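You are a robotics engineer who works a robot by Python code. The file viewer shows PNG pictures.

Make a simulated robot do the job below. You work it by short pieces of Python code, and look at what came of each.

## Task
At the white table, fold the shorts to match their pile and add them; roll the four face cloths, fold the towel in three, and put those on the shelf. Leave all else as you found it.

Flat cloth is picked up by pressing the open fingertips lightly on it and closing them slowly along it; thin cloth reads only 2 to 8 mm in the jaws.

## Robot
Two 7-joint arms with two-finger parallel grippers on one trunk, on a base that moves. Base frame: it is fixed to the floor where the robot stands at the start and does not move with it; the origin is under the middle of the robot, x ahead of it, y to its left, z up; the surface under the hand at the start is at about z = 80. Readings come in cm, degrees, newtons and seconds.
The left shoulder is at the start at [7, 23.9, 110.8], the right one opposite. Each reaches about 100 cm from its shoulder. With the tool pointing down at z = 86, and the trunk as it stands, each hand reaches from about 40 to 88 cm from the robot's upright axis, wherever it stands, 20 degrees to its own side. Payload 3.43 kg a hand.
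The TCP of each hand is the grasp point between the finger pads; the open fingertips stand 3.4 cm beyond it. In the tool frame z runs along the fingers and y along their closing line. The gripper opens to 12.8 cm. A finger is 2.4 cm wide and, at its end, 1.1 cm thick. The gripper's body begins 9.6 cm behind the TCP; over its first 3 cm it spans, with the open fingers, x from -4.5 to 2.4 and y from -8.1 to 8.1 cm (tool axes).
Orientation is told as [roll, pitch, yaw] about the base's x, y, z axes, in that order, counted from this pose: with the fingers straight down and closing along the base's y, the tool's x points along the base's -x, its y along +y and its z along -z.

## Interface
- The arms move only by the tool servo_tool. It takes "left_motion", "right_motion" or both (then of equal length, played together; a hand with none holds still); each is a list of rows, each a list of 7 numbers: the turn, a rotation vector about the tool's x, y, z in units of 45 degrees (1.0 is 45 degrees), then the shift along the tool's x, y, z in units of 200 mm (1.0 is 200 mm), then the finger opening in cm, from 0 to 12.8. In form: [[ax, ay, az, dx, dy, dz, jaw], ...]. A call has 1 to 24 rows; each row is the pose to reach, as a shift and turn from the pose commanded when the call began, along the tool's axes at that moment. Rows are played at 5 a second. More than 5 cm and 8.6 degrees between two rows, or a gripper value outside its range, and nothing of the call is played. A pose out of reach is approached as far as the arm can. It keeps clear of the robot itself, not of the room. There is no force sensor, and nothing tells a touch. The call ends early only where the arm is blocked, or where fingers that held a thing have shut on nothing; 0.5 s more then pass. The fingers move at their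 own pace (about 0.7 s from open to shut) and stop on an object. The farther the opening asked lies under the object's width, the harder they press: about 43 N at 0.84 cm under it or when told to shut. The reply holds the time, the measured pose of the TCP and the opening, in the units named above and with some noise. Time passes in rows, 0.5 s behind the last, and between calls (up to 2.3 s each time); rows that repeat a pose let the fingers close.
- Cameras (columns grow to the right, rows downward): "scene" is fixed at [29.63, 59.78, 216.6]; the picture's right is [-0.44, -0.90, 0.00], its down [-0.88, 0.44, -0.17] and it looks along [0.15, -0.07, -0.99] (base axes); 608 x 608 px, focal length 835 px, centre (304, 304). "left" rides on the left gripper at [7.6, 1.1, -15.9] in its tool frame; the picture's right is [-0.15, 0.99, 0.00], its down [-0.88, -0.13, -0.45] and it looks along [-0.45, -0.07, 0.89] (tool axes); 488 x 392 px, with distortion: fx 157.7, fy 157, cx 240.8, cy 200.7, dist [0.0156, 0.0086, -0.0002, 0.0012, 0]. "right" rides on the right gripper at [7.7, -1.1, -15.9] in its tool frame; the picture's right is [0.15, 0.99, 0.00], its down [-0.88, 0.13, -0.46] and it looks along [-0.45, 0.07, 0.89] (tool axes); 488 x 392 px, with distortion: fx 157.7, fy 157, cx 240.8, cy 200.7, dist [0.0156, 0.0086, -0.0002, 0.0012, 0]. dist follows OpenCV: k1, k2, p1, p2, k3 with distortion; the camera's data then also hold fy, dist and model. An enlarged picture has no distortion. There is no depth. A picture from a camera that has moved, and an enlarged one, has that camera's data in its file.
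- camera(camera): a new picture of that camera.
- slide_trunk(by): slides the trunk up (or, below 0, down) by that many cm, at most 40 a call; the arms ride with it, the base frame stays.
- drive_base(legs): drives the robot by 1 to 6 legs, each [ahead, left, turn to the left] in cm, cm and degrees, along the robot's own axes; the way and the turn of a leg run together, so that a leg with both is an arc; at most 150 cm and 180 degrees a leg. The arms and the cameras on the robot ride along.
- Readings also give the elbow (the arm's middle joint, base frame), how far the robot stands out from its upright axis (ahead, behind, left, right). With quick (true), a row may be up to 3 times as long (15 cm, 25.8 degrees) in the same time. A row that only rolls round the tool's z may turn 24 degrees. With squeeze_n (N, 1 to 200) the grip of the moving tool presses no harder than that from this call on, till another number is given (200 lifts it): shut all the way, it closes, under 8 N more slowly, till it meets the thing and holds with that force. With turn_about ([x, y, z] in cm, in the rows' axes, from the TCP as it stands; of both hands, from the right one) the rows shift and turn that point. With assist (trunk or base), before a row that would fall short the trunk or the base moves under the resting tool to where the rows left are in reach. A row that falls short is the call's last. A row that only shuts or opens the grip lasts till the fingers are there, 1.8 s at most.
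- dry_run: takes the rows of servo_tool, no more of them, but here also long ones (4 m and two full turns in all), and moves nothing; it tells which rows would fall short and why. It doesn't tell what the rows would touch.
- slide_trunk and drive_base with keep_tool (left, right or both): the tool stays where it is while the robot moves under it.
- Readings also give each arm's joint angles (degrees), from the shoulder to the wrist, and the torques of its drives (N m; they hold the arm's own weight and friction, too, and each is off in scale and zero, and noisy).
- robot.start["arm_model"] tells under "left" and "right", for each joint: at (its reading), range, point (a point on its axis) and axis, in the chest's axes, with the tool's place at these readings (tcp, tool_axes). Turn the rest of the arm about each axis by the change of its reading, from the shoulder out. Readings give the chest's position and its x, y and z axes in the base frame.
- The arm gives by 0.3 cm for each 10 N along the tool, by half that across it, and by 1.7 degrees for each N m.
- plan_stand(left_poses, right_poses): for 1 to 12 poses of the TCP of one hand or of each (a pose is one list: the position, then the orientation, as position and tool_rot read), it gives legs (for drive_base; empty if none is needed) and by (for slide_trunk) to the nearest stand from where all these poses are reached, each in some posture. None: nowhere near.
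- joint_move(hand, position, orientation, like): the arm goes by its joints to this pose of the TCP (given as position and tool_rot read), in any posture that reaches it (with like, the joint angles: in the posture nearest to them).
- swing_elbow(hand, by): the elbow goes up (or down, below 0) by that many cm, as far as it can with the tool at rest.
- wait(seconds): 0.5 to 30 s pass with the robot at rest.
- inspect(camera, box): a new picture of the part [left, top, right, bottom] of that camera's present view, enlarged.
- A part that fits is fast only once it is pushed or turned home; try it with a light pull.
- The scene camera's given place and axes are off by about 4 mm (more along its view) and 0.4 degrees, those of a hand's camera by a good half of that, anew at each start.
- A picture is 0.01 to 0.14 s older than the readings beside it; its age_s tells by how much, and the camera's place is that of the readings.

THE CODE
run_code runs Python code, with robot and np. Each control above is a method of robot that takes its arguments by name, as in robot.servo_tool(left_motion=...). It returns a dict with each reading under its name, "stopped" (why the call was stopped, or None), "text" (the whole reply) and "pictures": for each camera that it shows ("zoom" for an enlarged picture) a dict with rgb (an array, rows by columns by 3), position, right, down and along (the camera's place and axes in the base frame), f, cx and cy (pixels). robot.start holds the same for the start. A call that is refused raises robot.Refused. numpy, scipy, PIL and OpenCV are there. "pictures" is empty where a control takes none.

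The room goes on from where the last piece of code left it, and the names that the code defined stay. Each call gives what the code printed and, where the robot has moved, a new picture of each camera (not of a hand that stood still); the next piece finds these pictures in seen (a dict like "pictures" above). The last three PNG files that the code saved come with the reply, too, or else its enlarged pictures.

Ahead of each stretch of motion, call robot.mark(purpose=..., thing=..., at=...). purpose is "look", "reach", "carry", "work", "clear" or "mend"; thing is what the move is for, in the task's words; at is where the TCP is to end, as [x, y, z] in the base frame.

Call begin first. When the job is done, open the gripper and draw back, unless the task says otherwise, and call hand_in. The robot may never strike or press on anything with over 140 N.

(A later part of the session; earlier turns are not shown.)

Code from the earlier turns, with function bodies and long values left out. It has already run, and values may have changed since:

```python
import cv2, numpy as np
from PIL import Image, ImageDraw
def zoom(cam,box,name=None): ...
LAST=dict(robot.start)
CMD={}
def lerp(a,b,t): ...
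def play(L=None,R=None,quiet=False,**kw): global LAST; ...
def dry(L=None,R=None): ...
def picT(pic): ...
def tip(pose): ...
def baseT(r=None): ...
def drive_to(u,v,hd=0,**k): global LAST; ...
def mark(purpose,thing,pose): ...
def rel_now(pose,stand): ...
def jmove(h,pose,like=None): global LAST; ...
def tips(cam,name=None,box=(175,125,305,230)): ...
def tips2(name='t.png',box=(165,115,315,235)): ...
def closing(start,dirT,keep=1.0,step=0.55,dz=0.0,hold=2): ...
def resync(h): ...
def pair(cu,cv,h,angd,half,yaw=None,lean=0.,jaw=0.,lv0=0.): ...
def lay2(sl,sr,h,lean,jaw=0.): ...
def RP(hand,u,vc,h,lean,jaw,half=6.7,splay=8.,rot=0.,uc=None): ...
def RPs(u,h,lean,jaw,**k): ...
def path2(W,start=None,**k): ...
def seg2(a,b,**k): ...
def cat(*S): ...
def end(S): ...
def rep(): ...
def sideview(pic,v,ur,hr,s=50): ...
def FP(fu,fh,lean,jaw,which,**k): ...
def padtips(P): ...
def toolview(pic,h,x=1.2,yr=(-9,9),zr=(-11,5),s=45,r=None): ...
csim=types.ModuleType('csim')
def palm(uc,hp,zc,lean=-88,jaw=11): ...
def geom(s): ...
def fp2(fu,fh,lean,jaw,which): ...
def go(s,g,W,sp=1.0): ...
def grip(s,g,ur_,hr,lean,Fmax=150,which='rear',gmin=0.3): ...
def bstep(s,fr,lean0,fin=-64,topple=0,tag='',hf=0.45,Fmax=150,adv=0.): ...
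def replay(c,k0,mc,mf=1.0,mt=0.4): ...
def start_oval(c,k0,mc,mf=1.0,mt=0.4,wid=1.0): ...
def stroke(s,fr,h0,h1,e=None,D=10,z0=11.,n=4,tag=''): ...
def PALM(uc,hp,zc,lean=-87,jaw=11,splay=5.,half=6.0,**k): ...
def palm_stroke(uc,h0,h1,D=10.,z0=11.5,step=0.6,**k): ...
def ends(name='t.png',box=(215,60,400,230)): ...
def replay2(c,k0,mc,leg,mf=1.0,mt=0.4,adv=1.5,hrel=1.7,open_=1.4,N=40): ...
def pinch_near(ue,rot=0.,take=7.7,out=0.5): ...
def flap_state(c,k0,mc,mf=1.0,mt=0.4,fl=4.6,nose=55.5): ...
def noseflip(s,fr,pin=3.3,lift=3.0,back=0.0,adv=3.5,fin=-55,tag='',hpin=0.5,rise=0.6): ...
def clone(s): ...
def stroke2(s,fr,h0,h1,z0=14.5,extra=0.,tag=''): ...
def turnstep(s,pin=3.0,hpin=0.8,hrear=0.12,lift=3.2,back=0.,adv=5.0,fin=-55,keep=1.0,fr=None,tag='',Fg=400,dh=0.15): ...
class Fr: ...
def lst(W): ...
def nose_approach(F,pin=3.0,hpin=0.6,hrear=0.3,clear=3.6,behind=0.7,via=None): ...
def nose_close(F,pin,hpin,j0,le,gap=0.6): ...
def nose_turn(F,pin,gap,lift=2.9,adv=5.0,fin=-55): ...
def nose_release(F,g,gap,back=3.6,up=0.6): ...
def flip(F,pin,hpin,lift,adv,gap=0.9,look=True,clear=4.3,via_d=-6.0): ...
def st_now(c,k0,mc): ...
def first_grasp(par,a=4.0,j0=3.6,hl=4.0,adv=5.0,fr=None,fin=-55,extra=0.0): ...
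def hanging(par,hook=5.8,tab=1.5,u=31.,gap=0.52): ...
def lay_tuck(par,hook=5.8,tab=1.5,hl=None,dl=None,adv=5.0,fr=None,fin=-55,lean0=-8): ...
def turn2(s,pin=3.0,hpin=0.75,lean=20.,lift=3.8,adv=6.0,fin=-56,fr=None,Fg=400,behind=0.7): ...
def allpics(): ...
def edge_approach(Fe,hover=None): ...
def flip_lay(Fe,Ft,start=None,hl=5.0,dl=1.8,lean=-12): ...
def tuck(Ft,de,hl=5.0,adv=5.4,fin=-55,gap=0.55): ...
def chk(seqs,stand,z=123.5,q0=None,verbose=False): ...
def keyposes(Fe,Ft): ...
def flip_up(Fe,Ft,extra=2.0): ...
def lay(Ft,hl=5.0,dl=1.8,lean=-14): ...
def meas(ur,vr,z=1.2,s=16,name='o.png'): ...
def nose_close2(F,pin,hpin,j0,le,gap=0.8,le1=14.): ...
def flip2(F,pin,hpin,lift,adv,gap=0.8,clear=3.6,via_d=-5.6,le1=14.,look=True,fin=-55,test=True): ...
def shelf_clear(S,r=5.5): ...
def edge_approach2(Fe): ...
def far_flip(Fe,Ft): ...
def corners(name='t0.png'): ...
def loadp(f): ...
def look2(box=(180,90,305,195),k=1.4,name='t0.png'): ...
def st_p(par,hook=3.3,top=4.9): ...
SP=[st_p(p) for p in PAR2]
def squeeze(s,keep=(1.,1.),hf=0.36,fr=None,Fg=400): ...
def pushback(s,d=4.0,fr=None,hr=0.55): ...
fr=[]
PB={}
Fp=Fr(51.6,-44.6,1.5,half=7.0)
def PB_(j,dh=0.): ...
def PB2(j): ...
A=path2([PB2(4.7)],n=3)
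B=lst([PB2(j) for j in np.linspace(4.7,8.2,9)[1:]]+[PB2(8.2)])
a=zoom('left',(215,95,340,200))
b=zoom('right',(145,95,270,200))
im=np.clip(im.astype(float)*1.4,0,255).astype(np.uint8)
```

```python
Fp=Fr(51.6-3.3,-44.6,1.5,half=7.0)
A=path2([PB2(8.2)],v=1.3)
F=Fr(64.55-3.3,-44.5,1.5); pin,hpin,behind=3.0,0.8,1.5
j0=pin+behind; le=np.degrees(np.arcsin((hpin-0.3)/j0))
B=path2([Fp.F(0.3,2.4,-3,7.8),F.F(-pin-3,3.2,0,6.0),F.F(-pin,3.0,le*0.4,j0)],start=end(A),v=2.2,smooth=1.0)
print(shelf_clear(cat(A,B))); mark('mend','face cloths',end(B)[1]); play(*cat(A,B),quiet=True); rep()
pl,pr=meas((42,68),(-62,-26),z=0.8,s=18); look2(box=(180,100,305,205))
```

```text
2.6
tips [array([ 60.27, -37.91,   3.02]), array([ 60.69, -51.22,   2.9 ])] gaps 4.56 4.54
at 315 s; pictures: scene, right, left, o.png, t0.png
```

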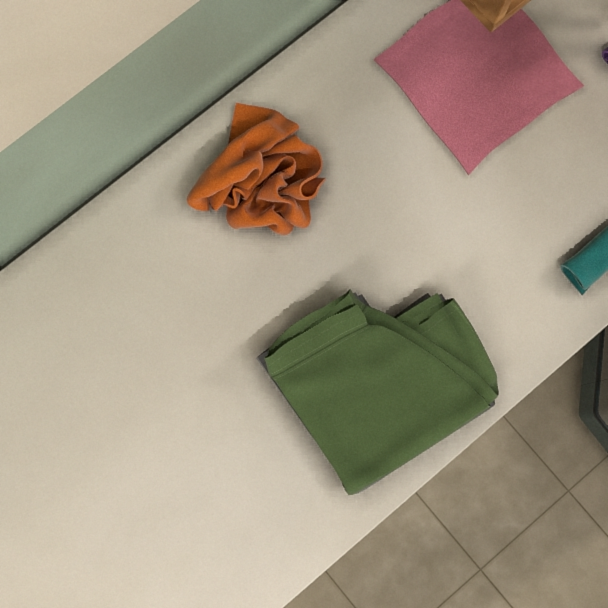

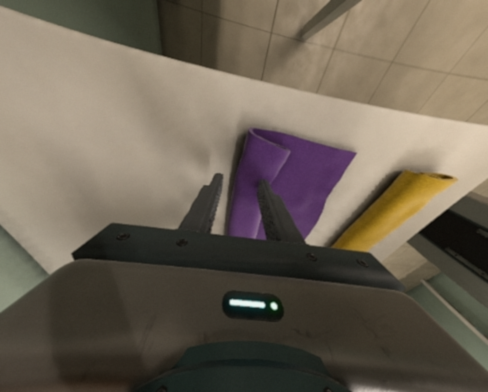

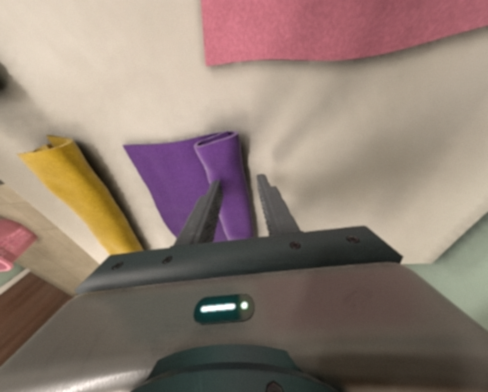

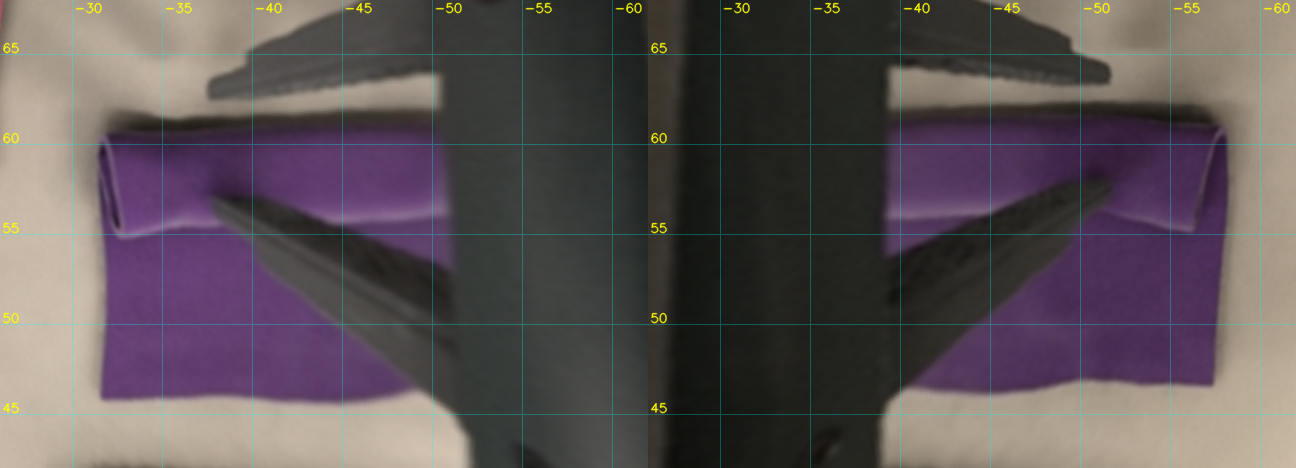

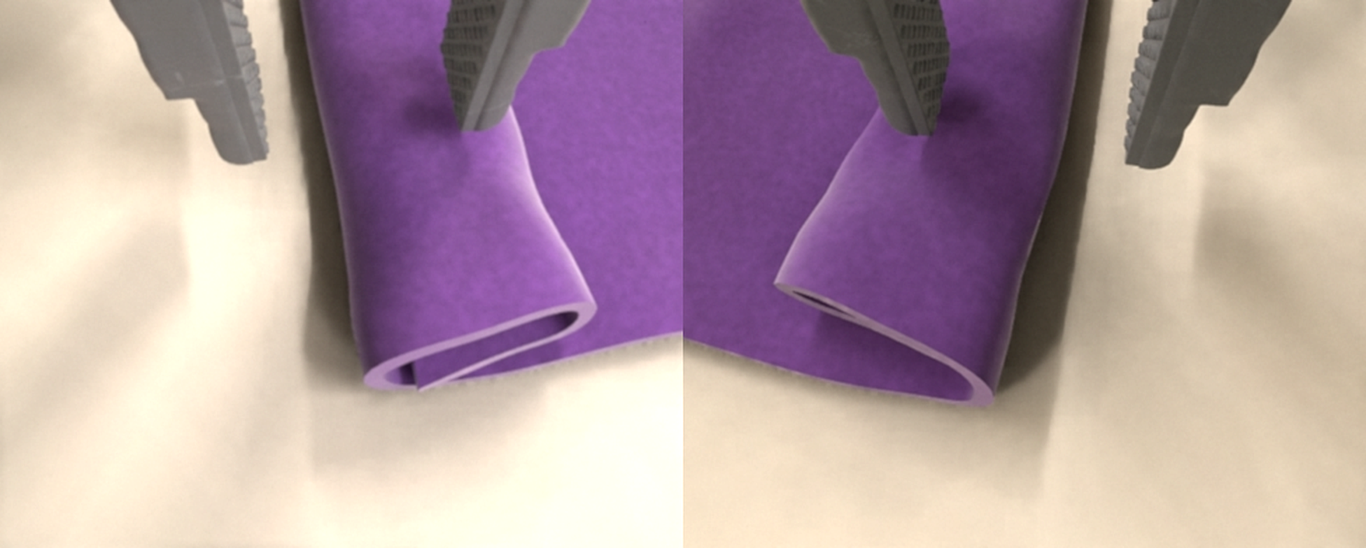

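```python
class Fs(Fr):
    def __init__(s,u,v,rot,half=6.7,splay=8.): Fr.__init__(s,u,v,rot,half); s.splay=splay
    def P(s,d,h,lean,jaw):
        c=np.array([s.u,s.v])+s.e*d
        return tuple(RP(hh,c[0],c[1],h,lean,jaw,rot=s.rot,half=s.half,splay=s.splay) for hh in ('left','right'))
def scoop(F,pin,hpin,behind=1.5,gap=0.9,lemax=17.,start=None,pre=None):
    j0=pin+behind; LE=lambda j:min(lemax,np.degrees(np.arcsin((hpin+0.05)/(j+1.0))))
    A=path2((pre or [])+[F.F(-pin,hpin+0.9,LE(j0),j0)],start=start,v=2.0,smooth=0.8); A=cat(A,seg2(end(A),F.F(-pin,hpin,LE(j0),j0),n=2))
    js=list(np.linspace(j0,1.3,max(2,int(np.ceil((j0-1.3)/0.55))+1))[1:])+[0.65,0.,0.,0.]
    return cat(A,lst([F.F(-pin,hpin,LE(max(j,gap)),j,gap=max(j,gap)) for j in js]))
F=Fs(61.05,-44.5,2.1,splay=3.); pin,hpin=3.0,0.78
S=scoop(F,pin,hpin); print(shelf_clear(S)); d=dry(*S)
if 'short' not in d['text'] and shelf_clear(S)>1.5:
    mark('work','face cloths',end(S)[1]); play(*S,squeeze_n=15,quiet=True); rep(); look2(box=(195,115,290,195),k=1.6)
```

```text
2.5
every row is in reach
tips [array([ 58.24, -38.01,   0.85]), array([ 58.79, -51.22,   0.83])] gaps 1.06 1.02
at 319 s; pictures: scene, right, left, t0.png
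```

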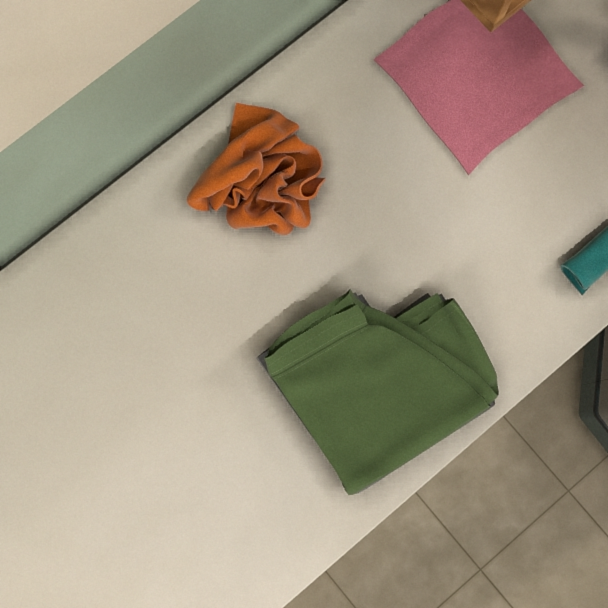

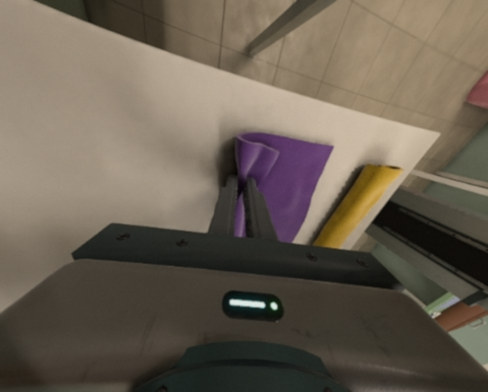

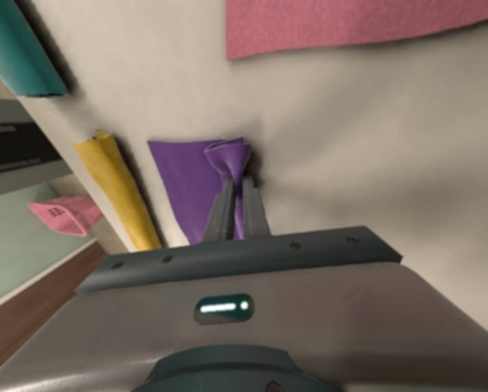

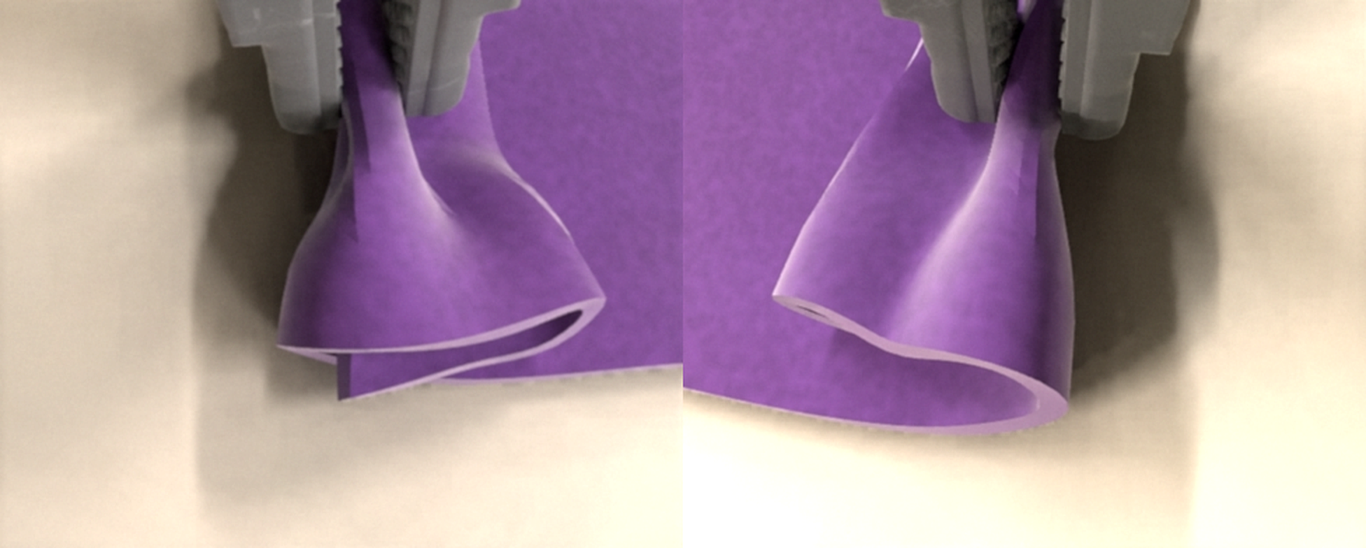

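```python
F.splay=5.
def turn3(F,pin,gap,lift,adv,fin=-55):
    d0=-pin+gap/2; he=0.6+(gap/2+0.95)*abs(np.sin(np.radians(fin)))+0.3
    return path2([F.P(d0-0.2,lift,-12,0),F.P(d0-adv*0.55,max(he,lift*0.9),fin*0.65,0),F.P(d0-adv,he,fin,0)],v=1.0,w=7,smooth=0.6),(d0-adv,he,fin)
S,g=turn3(F,pin,0.9,3.9,5.3); print(shelf_clear(S)); d=dry(*S)
if 'short' not in d['text'] and shelf_clear(S)>1.5:
    play(*S,quiet=True); rep(); look2(box=(180,100,305,205))
```

```text
3.4
every row is in reach
tips [array([ 52.88, -38.18,   2.15]), array([ 53.42, -51.53,   2.06])] gaps 0.74 0.82
at 322 s; pictures: scene, right, left, t0.png
```

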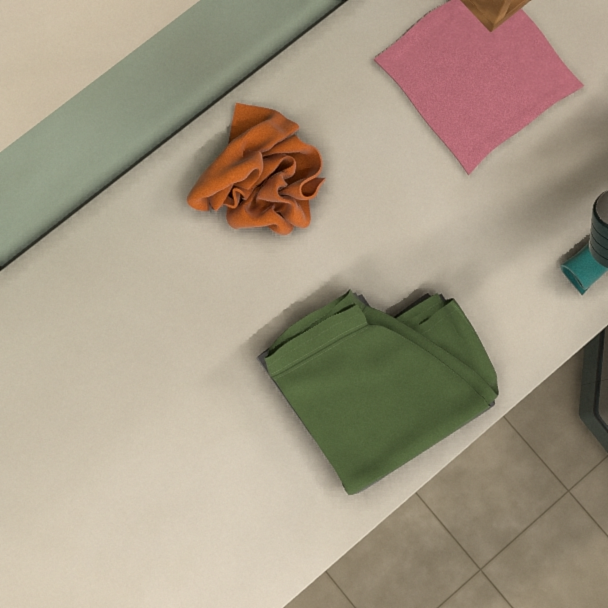

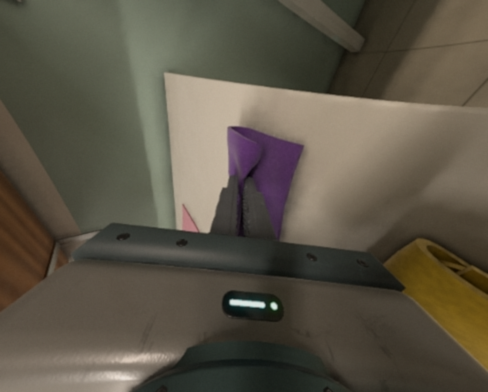

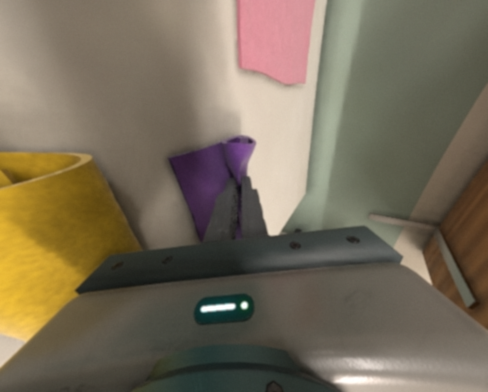

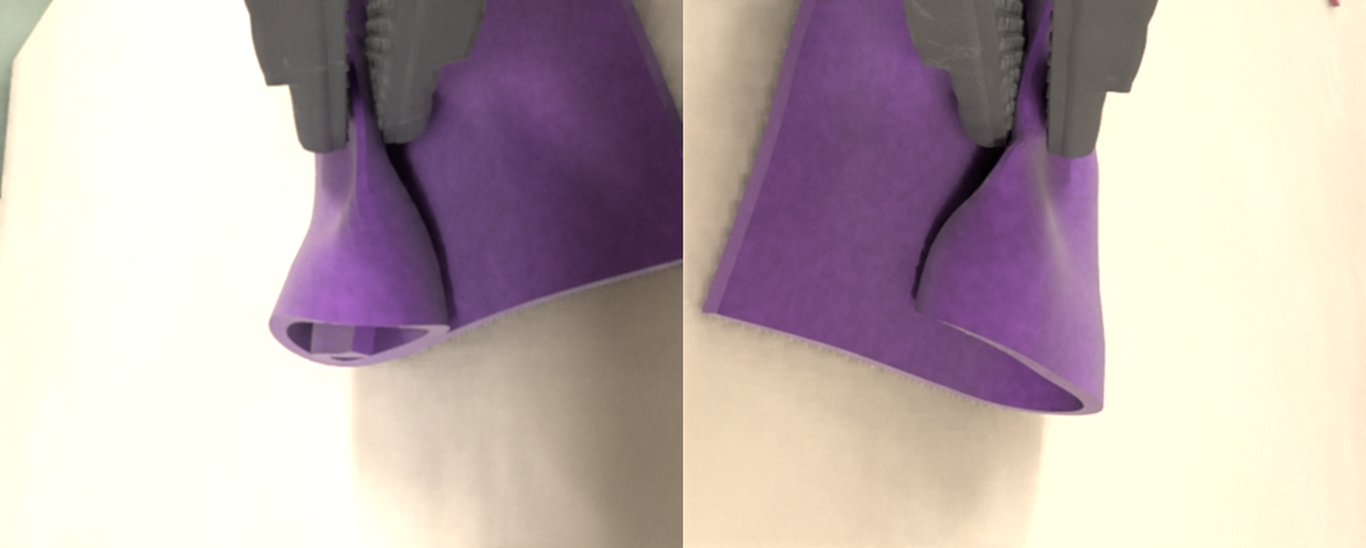

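```python
pl,pr=meas((38,66),(-62,-26),z=1.2)
a=zoom('left',(205,125,270,177)); b=zoom('right',(215,118,280,170))
im=np.hstack([a['rgb'][::-1,::-1],b['rgb'][::-1,::-1]]); im=np.clip(im.astype(float)*1.5,0,255).astype(np.uint8); Image.fromarray(im).resize((1464,588),Image.LANCZOS).save('t0.png')
```

```text
at 322 s; pictures: o.png, t0.png
```

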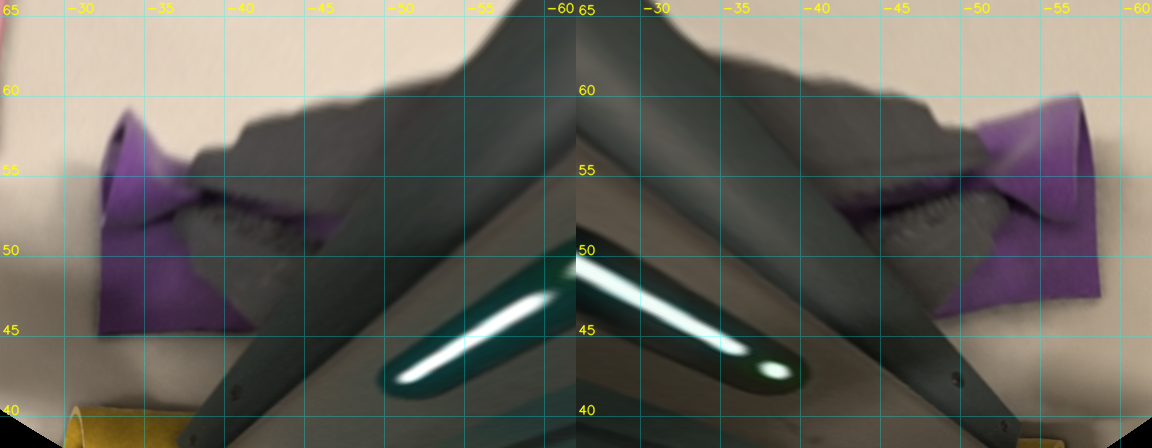

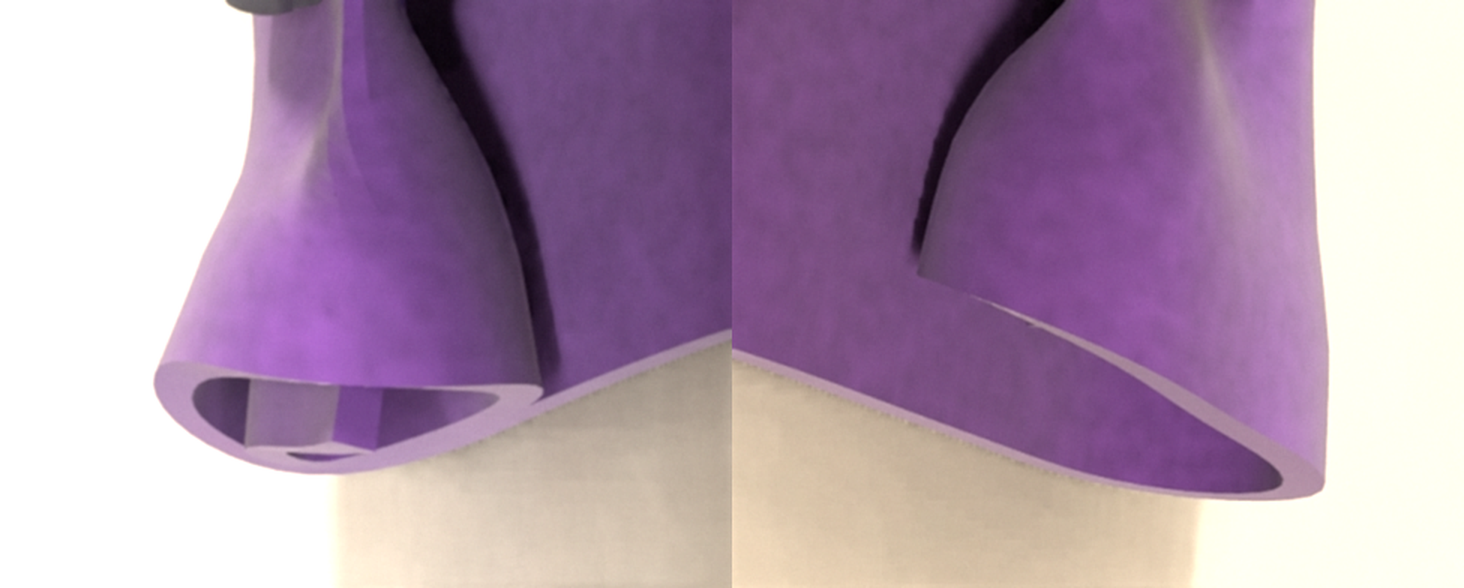

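```python
F2=Fs(61.05,-44.5,2.1,splay=5.); g2=(g[0]-1.4,g[1]+0.1,-56)
A=path2([F2.P(*g2,0)],n=3)
sv=dict(CMD); CMD['left'],CMD['right']=end(A)
B=nose_release(F2,g2,0.8,back=2.6,up=1.3); CMD.update(sv)
mark('work','face cloths',end(A)[1]); play(*A,quiet=True); look2(box=(180,100,305,205),name='t1.png')
mark('clear','face cloths',end(B)[1]); play(*B,quiet=True); rep()
look2(); pl,pr=meas((38,66),(-62,-26),z=1.2)
```

```text
tips [array([ 50.05, -38.24,   4.73]), array([ 50.56, -51.61,   4.55])] gaps 4.03 4.02
at 325 s; pictures: scene, right, left, t1.png, t0.png, o.png
```

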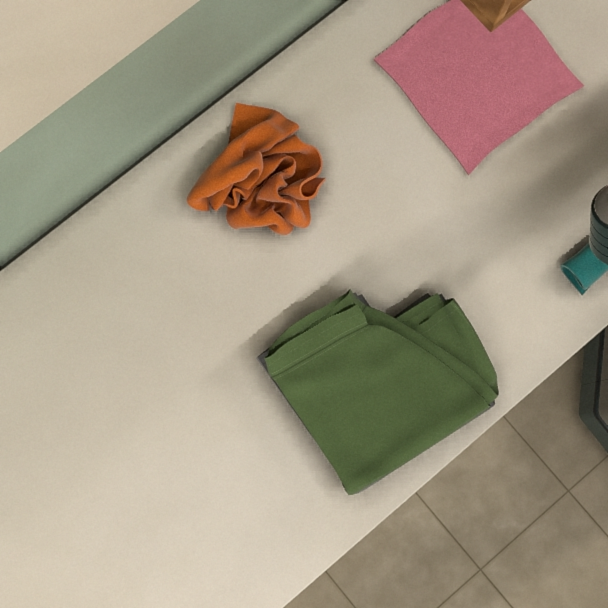

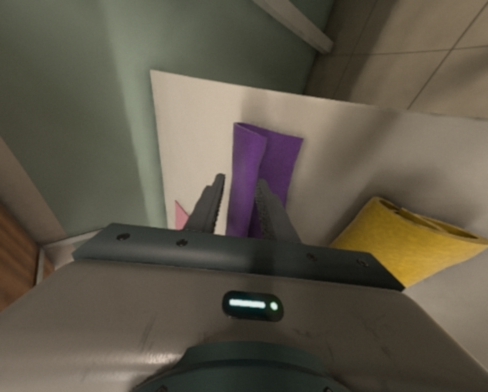

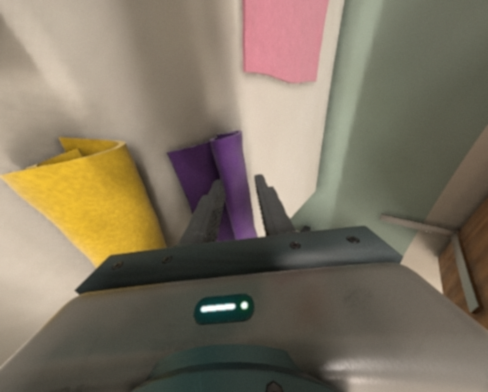

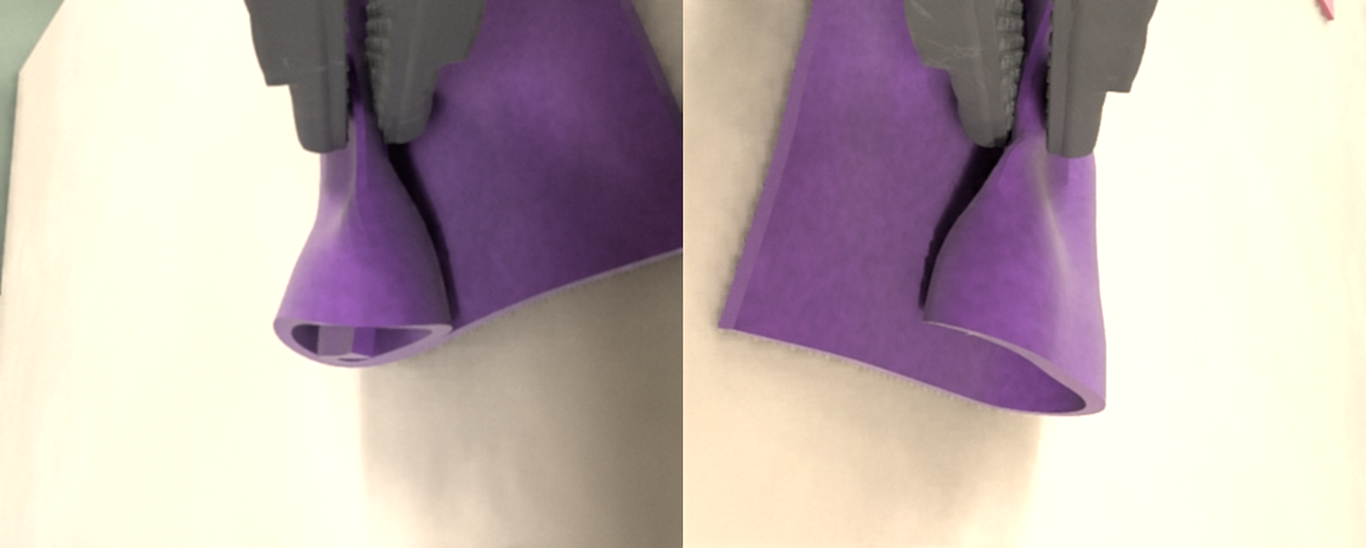

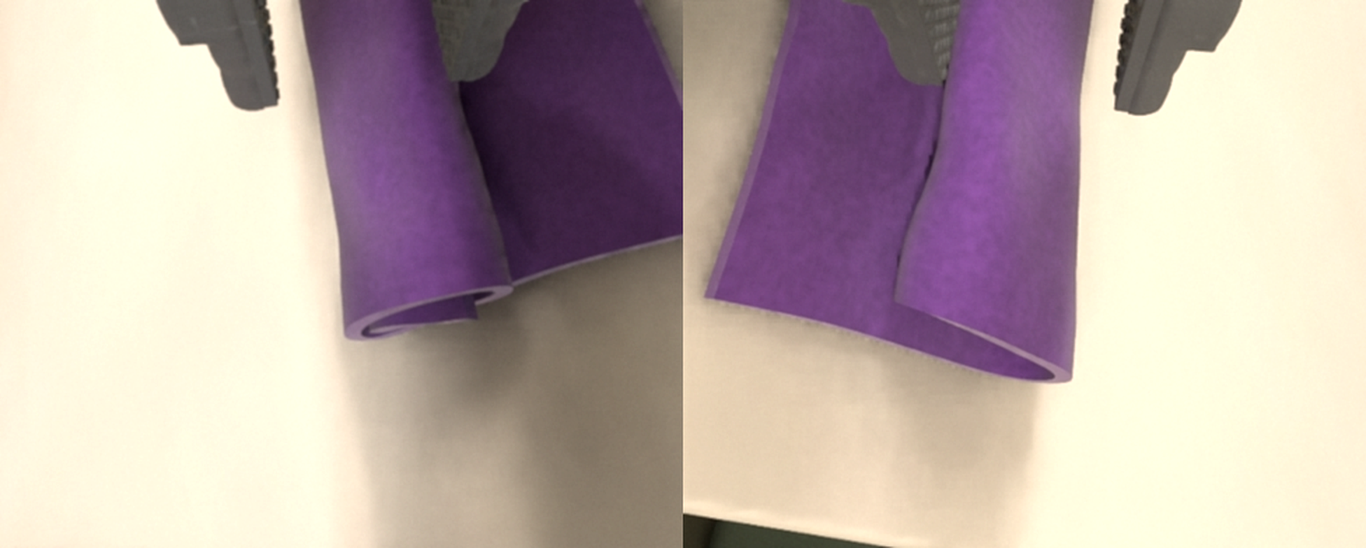

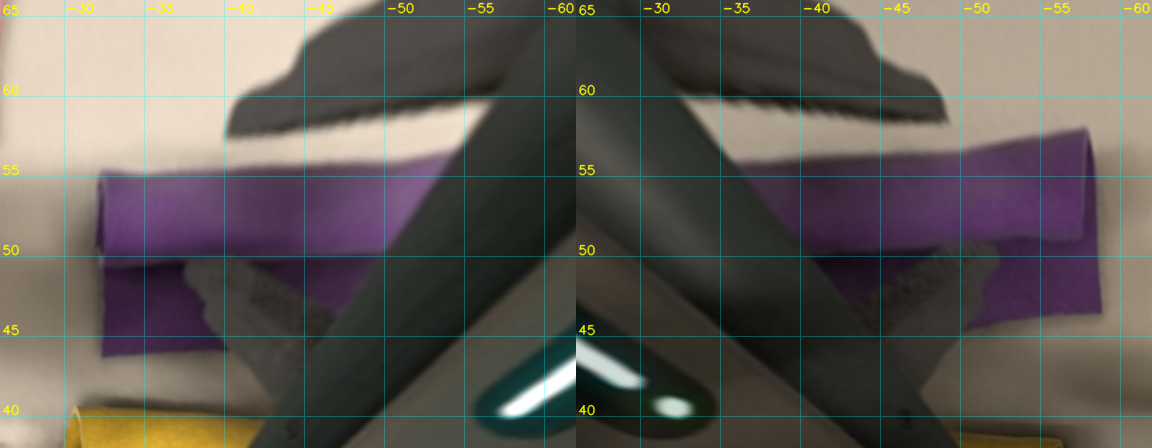

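```python
def flip3(F,pin,hpin,lift,adv,gap=1.0,clear=3.6,via_d=-5.6,look=True):
    F.splay=3.
    S=scoop(F,pin,hpin,gap=gap,pre=[F.F(via_d,clear,-28,4.2),F.F(-pin,clear-0.2,3,pin+1.5)])
    d=dry(*S); c_=shelf_clear(S); print('shelf',c_)
    if 'short' in d['text'] or c_<1.5: return None
    mark('work','face cloths',F.P(-pin-adv,2,-55,0)[1]); play(*S,squeeze_n=15,quiet=True); rep()
    if look: look2(box=(195,115,290,195),name='t1.png',k=1.3)
    if min(LAST['left_finger_gap'],LAST['right_finger_gap'])<0.5: print('THIN'); return None
    F.splay=5.; S,g=turn3(F,pin,gap,lift,adv); play(*S,quiet=True); rep()
    if look: look2(box=(180,100,305,205),k=1.3)
    return g
F=Fs(55.35,-44.9,4.7); g=flip3(F,3.2,1.0,4.0,5.9); print(g)
```

```text
every row is in reach
shelf 5.1
tips [array([ 52.04, -38.56,   1.24]), array([ 53.2 , -51.71,   1.11])] gaps 0.96 1.1
tips [array([ 46.2 , -39.03,   2.19]), array([ 47.35, -52.32,   2.07])] gaps 0.91 0.85
(-8.600000000000001, np.float64(2.087770464219038), -55)
at 335 s; pictures: scene, right, left, t1.png, t0.png
```

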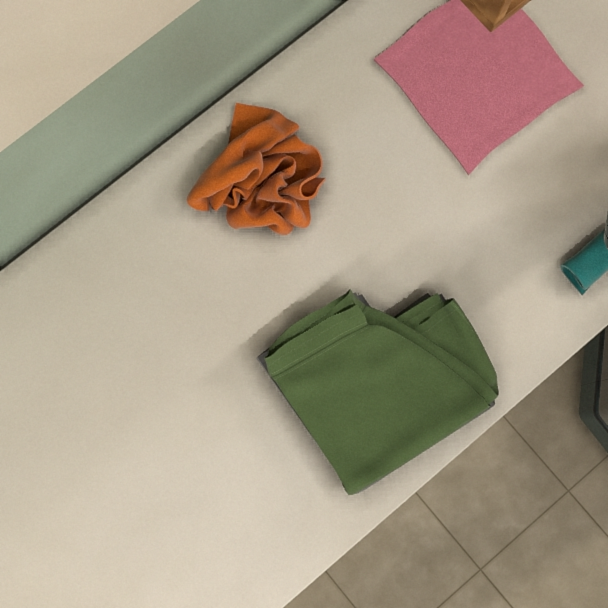

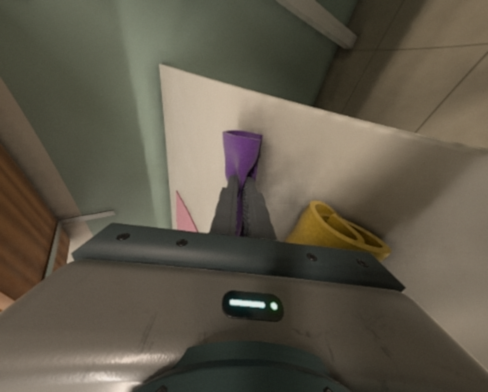

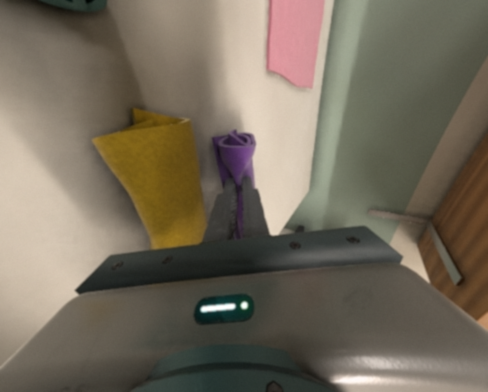

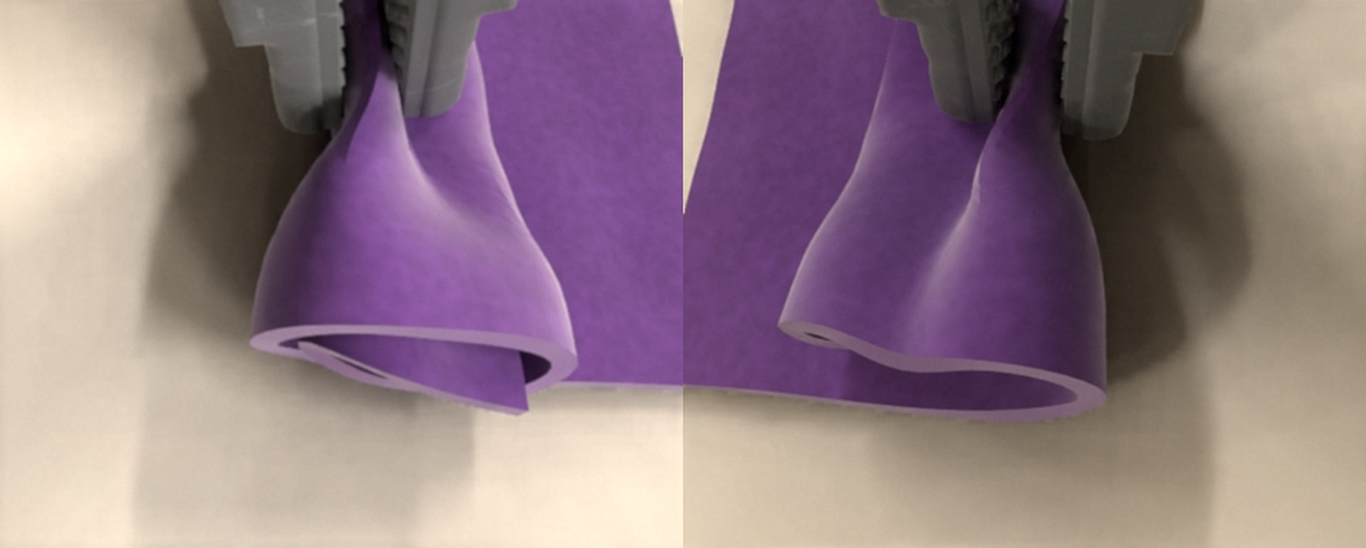

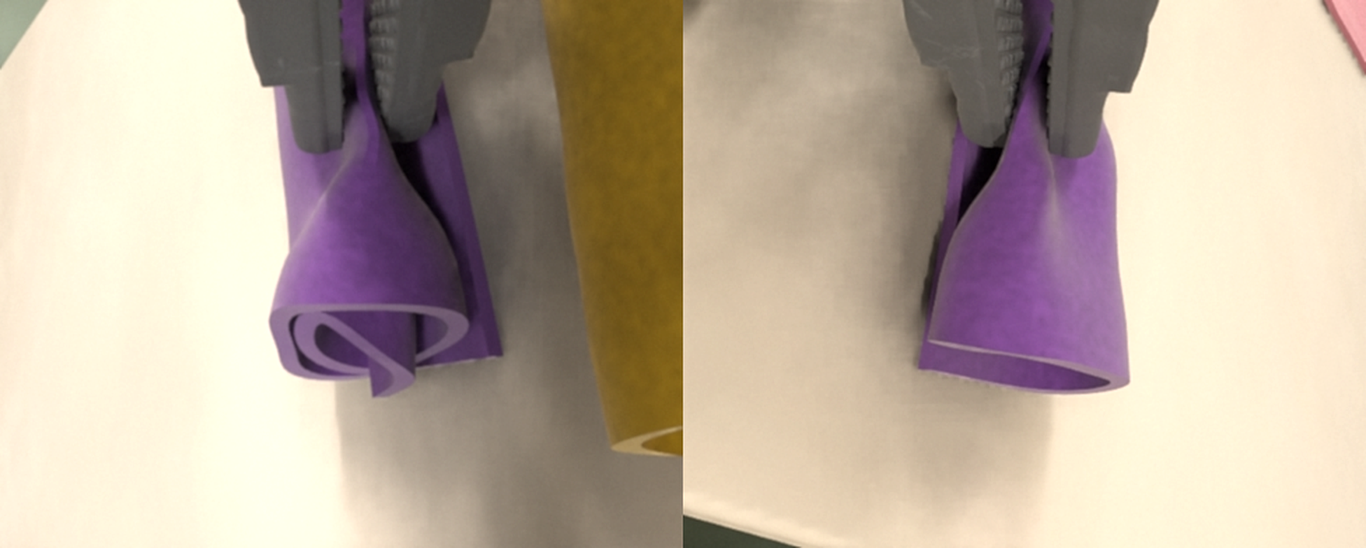

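```python
g2=(g[0]-1.0,g[1]+0.05,-56)
A=path2([F.P(*g2,0)],n=2)
sv=dict(CMD); CMD['left'],CMD['right']=end(A)
B=nose_release(F,g2,0.9,back=2.5,up=2.2); CMD.update(sv)
mark('work','face cloths',end(A)[1]); play(*A,quiet=True)
mark('clear','face cloths',end(B)[1]); play(*B,quiet=True); rep()
look2(k=1.3); pl,pr=meas((30,66),(-62,-22),z=1.5,s=14)
```

```text
tips [array([ 43.81, -39.16,   5.6 ]), array([ 44.94, -52.52,   5.48])] gaps 4.1 4.05
at 338 s; pictures: scene, right, left, t0.png, o.png
```

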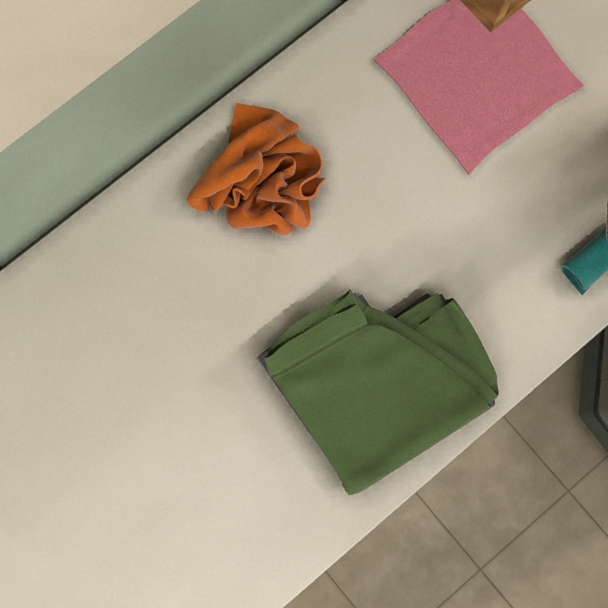

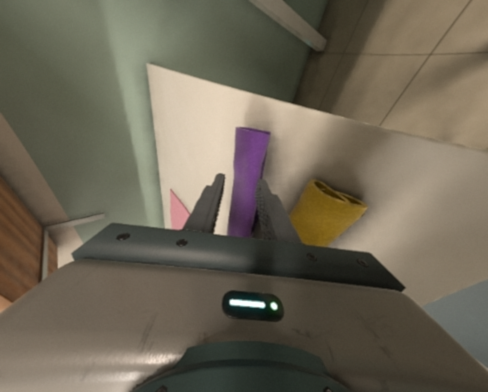

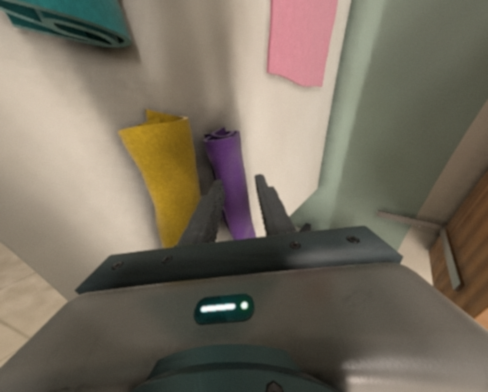

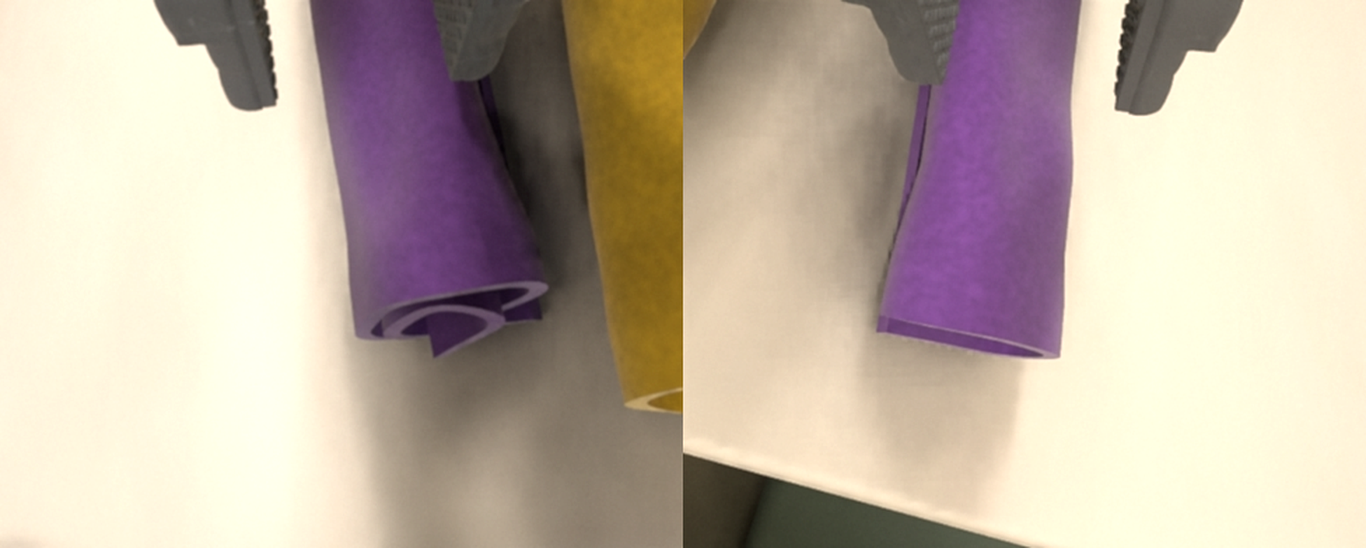

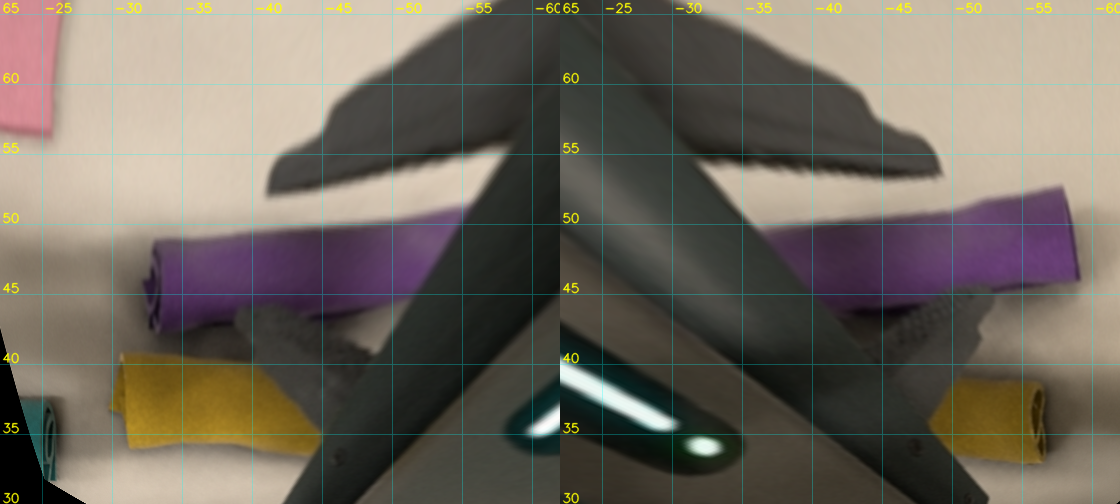

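```python
HOOK=5.4; J0=3.8
stand=(-9.5,-13,0); Fe=Fr(59.5,-12.8,0)
Hv=Fe.P(1.5,6.5,-16,J0); Hn=tuple(rel_now(x,stand) for x in Hv)
via=tuple(lerp(CMD[h],Hn[i],0.2) for i,h in enumerate(('left','right')))
via=tuple((v_[0]+np.array([0,0,1.4]),v_[1],v_[2]) for v_ in via)
S=path2([via,Hn],v=3.2,smooth=1.5)
d=dry(*S); print(len(S[0]),[np.round(tip(x),1) for x in S[0]],shelf_clear(S))
if 'short' not in d['text']:
    mark('reach','face cloths',Hv[1]); play(*S,quiet=True)
    drive_to(*stand); rep()
    pl,pr=meas((50,92),(-32,8),z=0.25,s=14)
```

```text
every row is in reach
8 [array([ 45.8, -38.3,   6.3]), array([ 47.8, -37.3,   6.9]), array([ 50.2, -36.3,   6.9]), array([ 52.6, -35.2,   6.8]), array([ 55.1, -34.1,   6.7]), array([ 57.4, -33. ,   6.6]), array([ 59.5, -32. ,   6.5]), array([ 61.5, -31.1,   6.5])] 7.7
left [59.75, 8.57, 89.73] [16.1, -7.7, -78.6] gap 3.81 err [0. 0. 0.] 0.0 q [69.9, 24.9, -76.2, 91.6, 61.1, -80.8, -27.4] elb [28.1, 33.8, 110.4]
right [63.23, -5.41, 89.74] [-16.2, -7.7, 105.9] gap 3.74 err [0. 0. 0.] 0.0 q [67.6, 24.5, -72.6, 91.7, 59.1, -83.2, -28.6] elb [46.3, -42.1, 109.1]
t 343.0 base [-6.21, -15.21, 13.8] chest [-5.67, -14.77, 123.47] stopped None
baseT [ -9.6 -13.3   0.1]
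tips [array([61.01, -6.29,  6.49]), array([ 61.08, -19.75,   6.5 ])] gaps 3.81 3.74
at 343 s; pictures: scene, right, left, o.png
```

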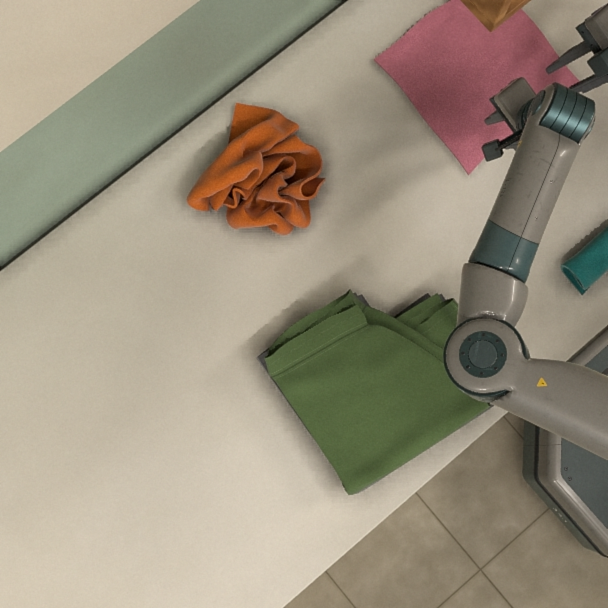

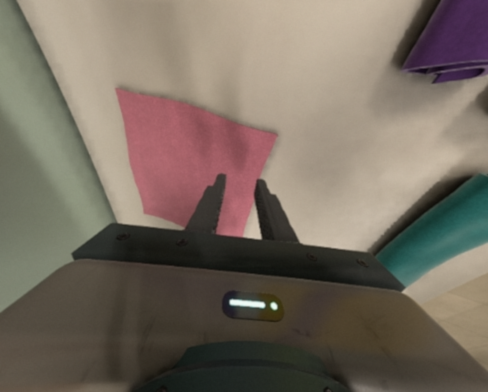

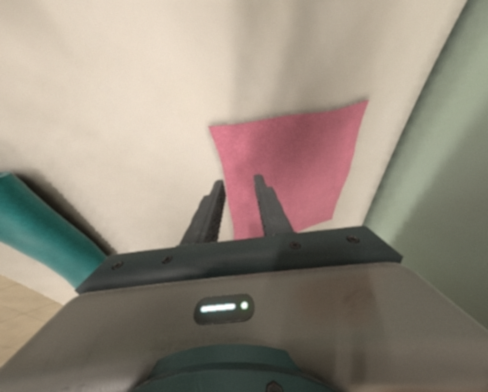

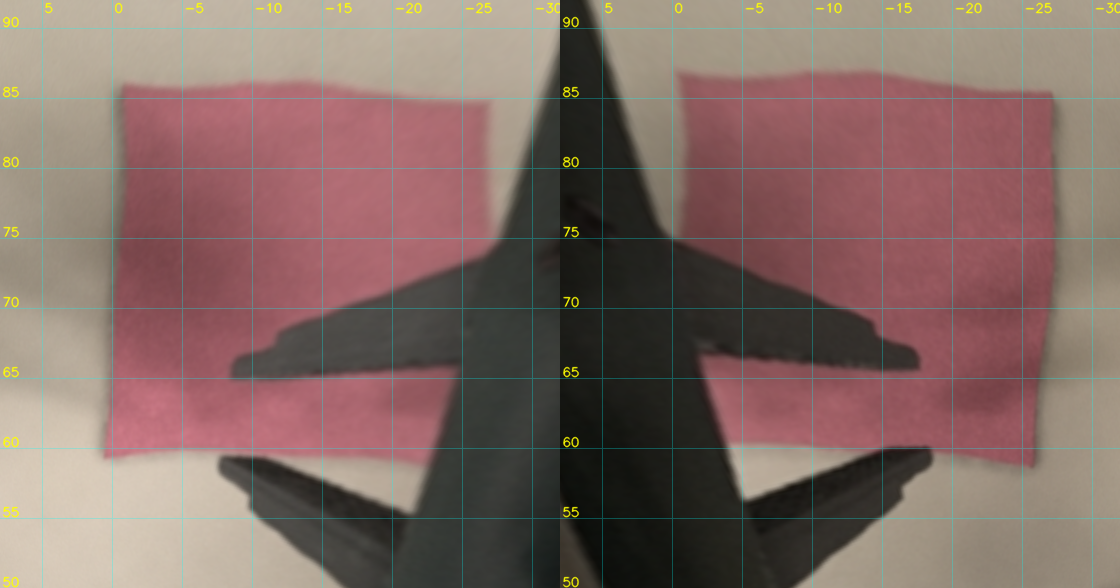

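```python
Fe=Fr(59.75,-12.8,-3.2); Ft=Fr(46.0,-13.0,-1.0)
S=edge_approach2(Fe); print('shelf clearance',shelf_clear(S)); d=dry(*S)
if 'short' not in d['text'] and shelf_clear(S)>1.5:
    mark('reach','face cloths',end(S)[1]); play(*S,squeeze_n=15,quiet=True); rep()
    if min(LAST['left_finger_gap'],LAST['right_finger_gap'])>0.3:
        up,dn,tk,df=far_flip(Fe,Ft); up=(up[0][:-1],up[1][:-1]); print(shelf_clear(up))
        if shelf_clear(up)>1.5:
            mark('work','face cloths',end(up)[1]); play(*up,quiet=True); rep()
    tips2(box=(150,60,330,220),name='t0.png')
```

```text
shelf clearance 2.8
every row is in reach
tips [array([67.14, -6.54,  0.5 ]), array([ 66.41, -19.78,   0.51])] gaps 0.46 0.46
3.5
tips [array([44.86, -6.27, 21.39]), array([ 44.63, -19.66,  21.35])] gaps 0.43 0.45
at 352 s; pictures: scene, right, left, t0.png
```

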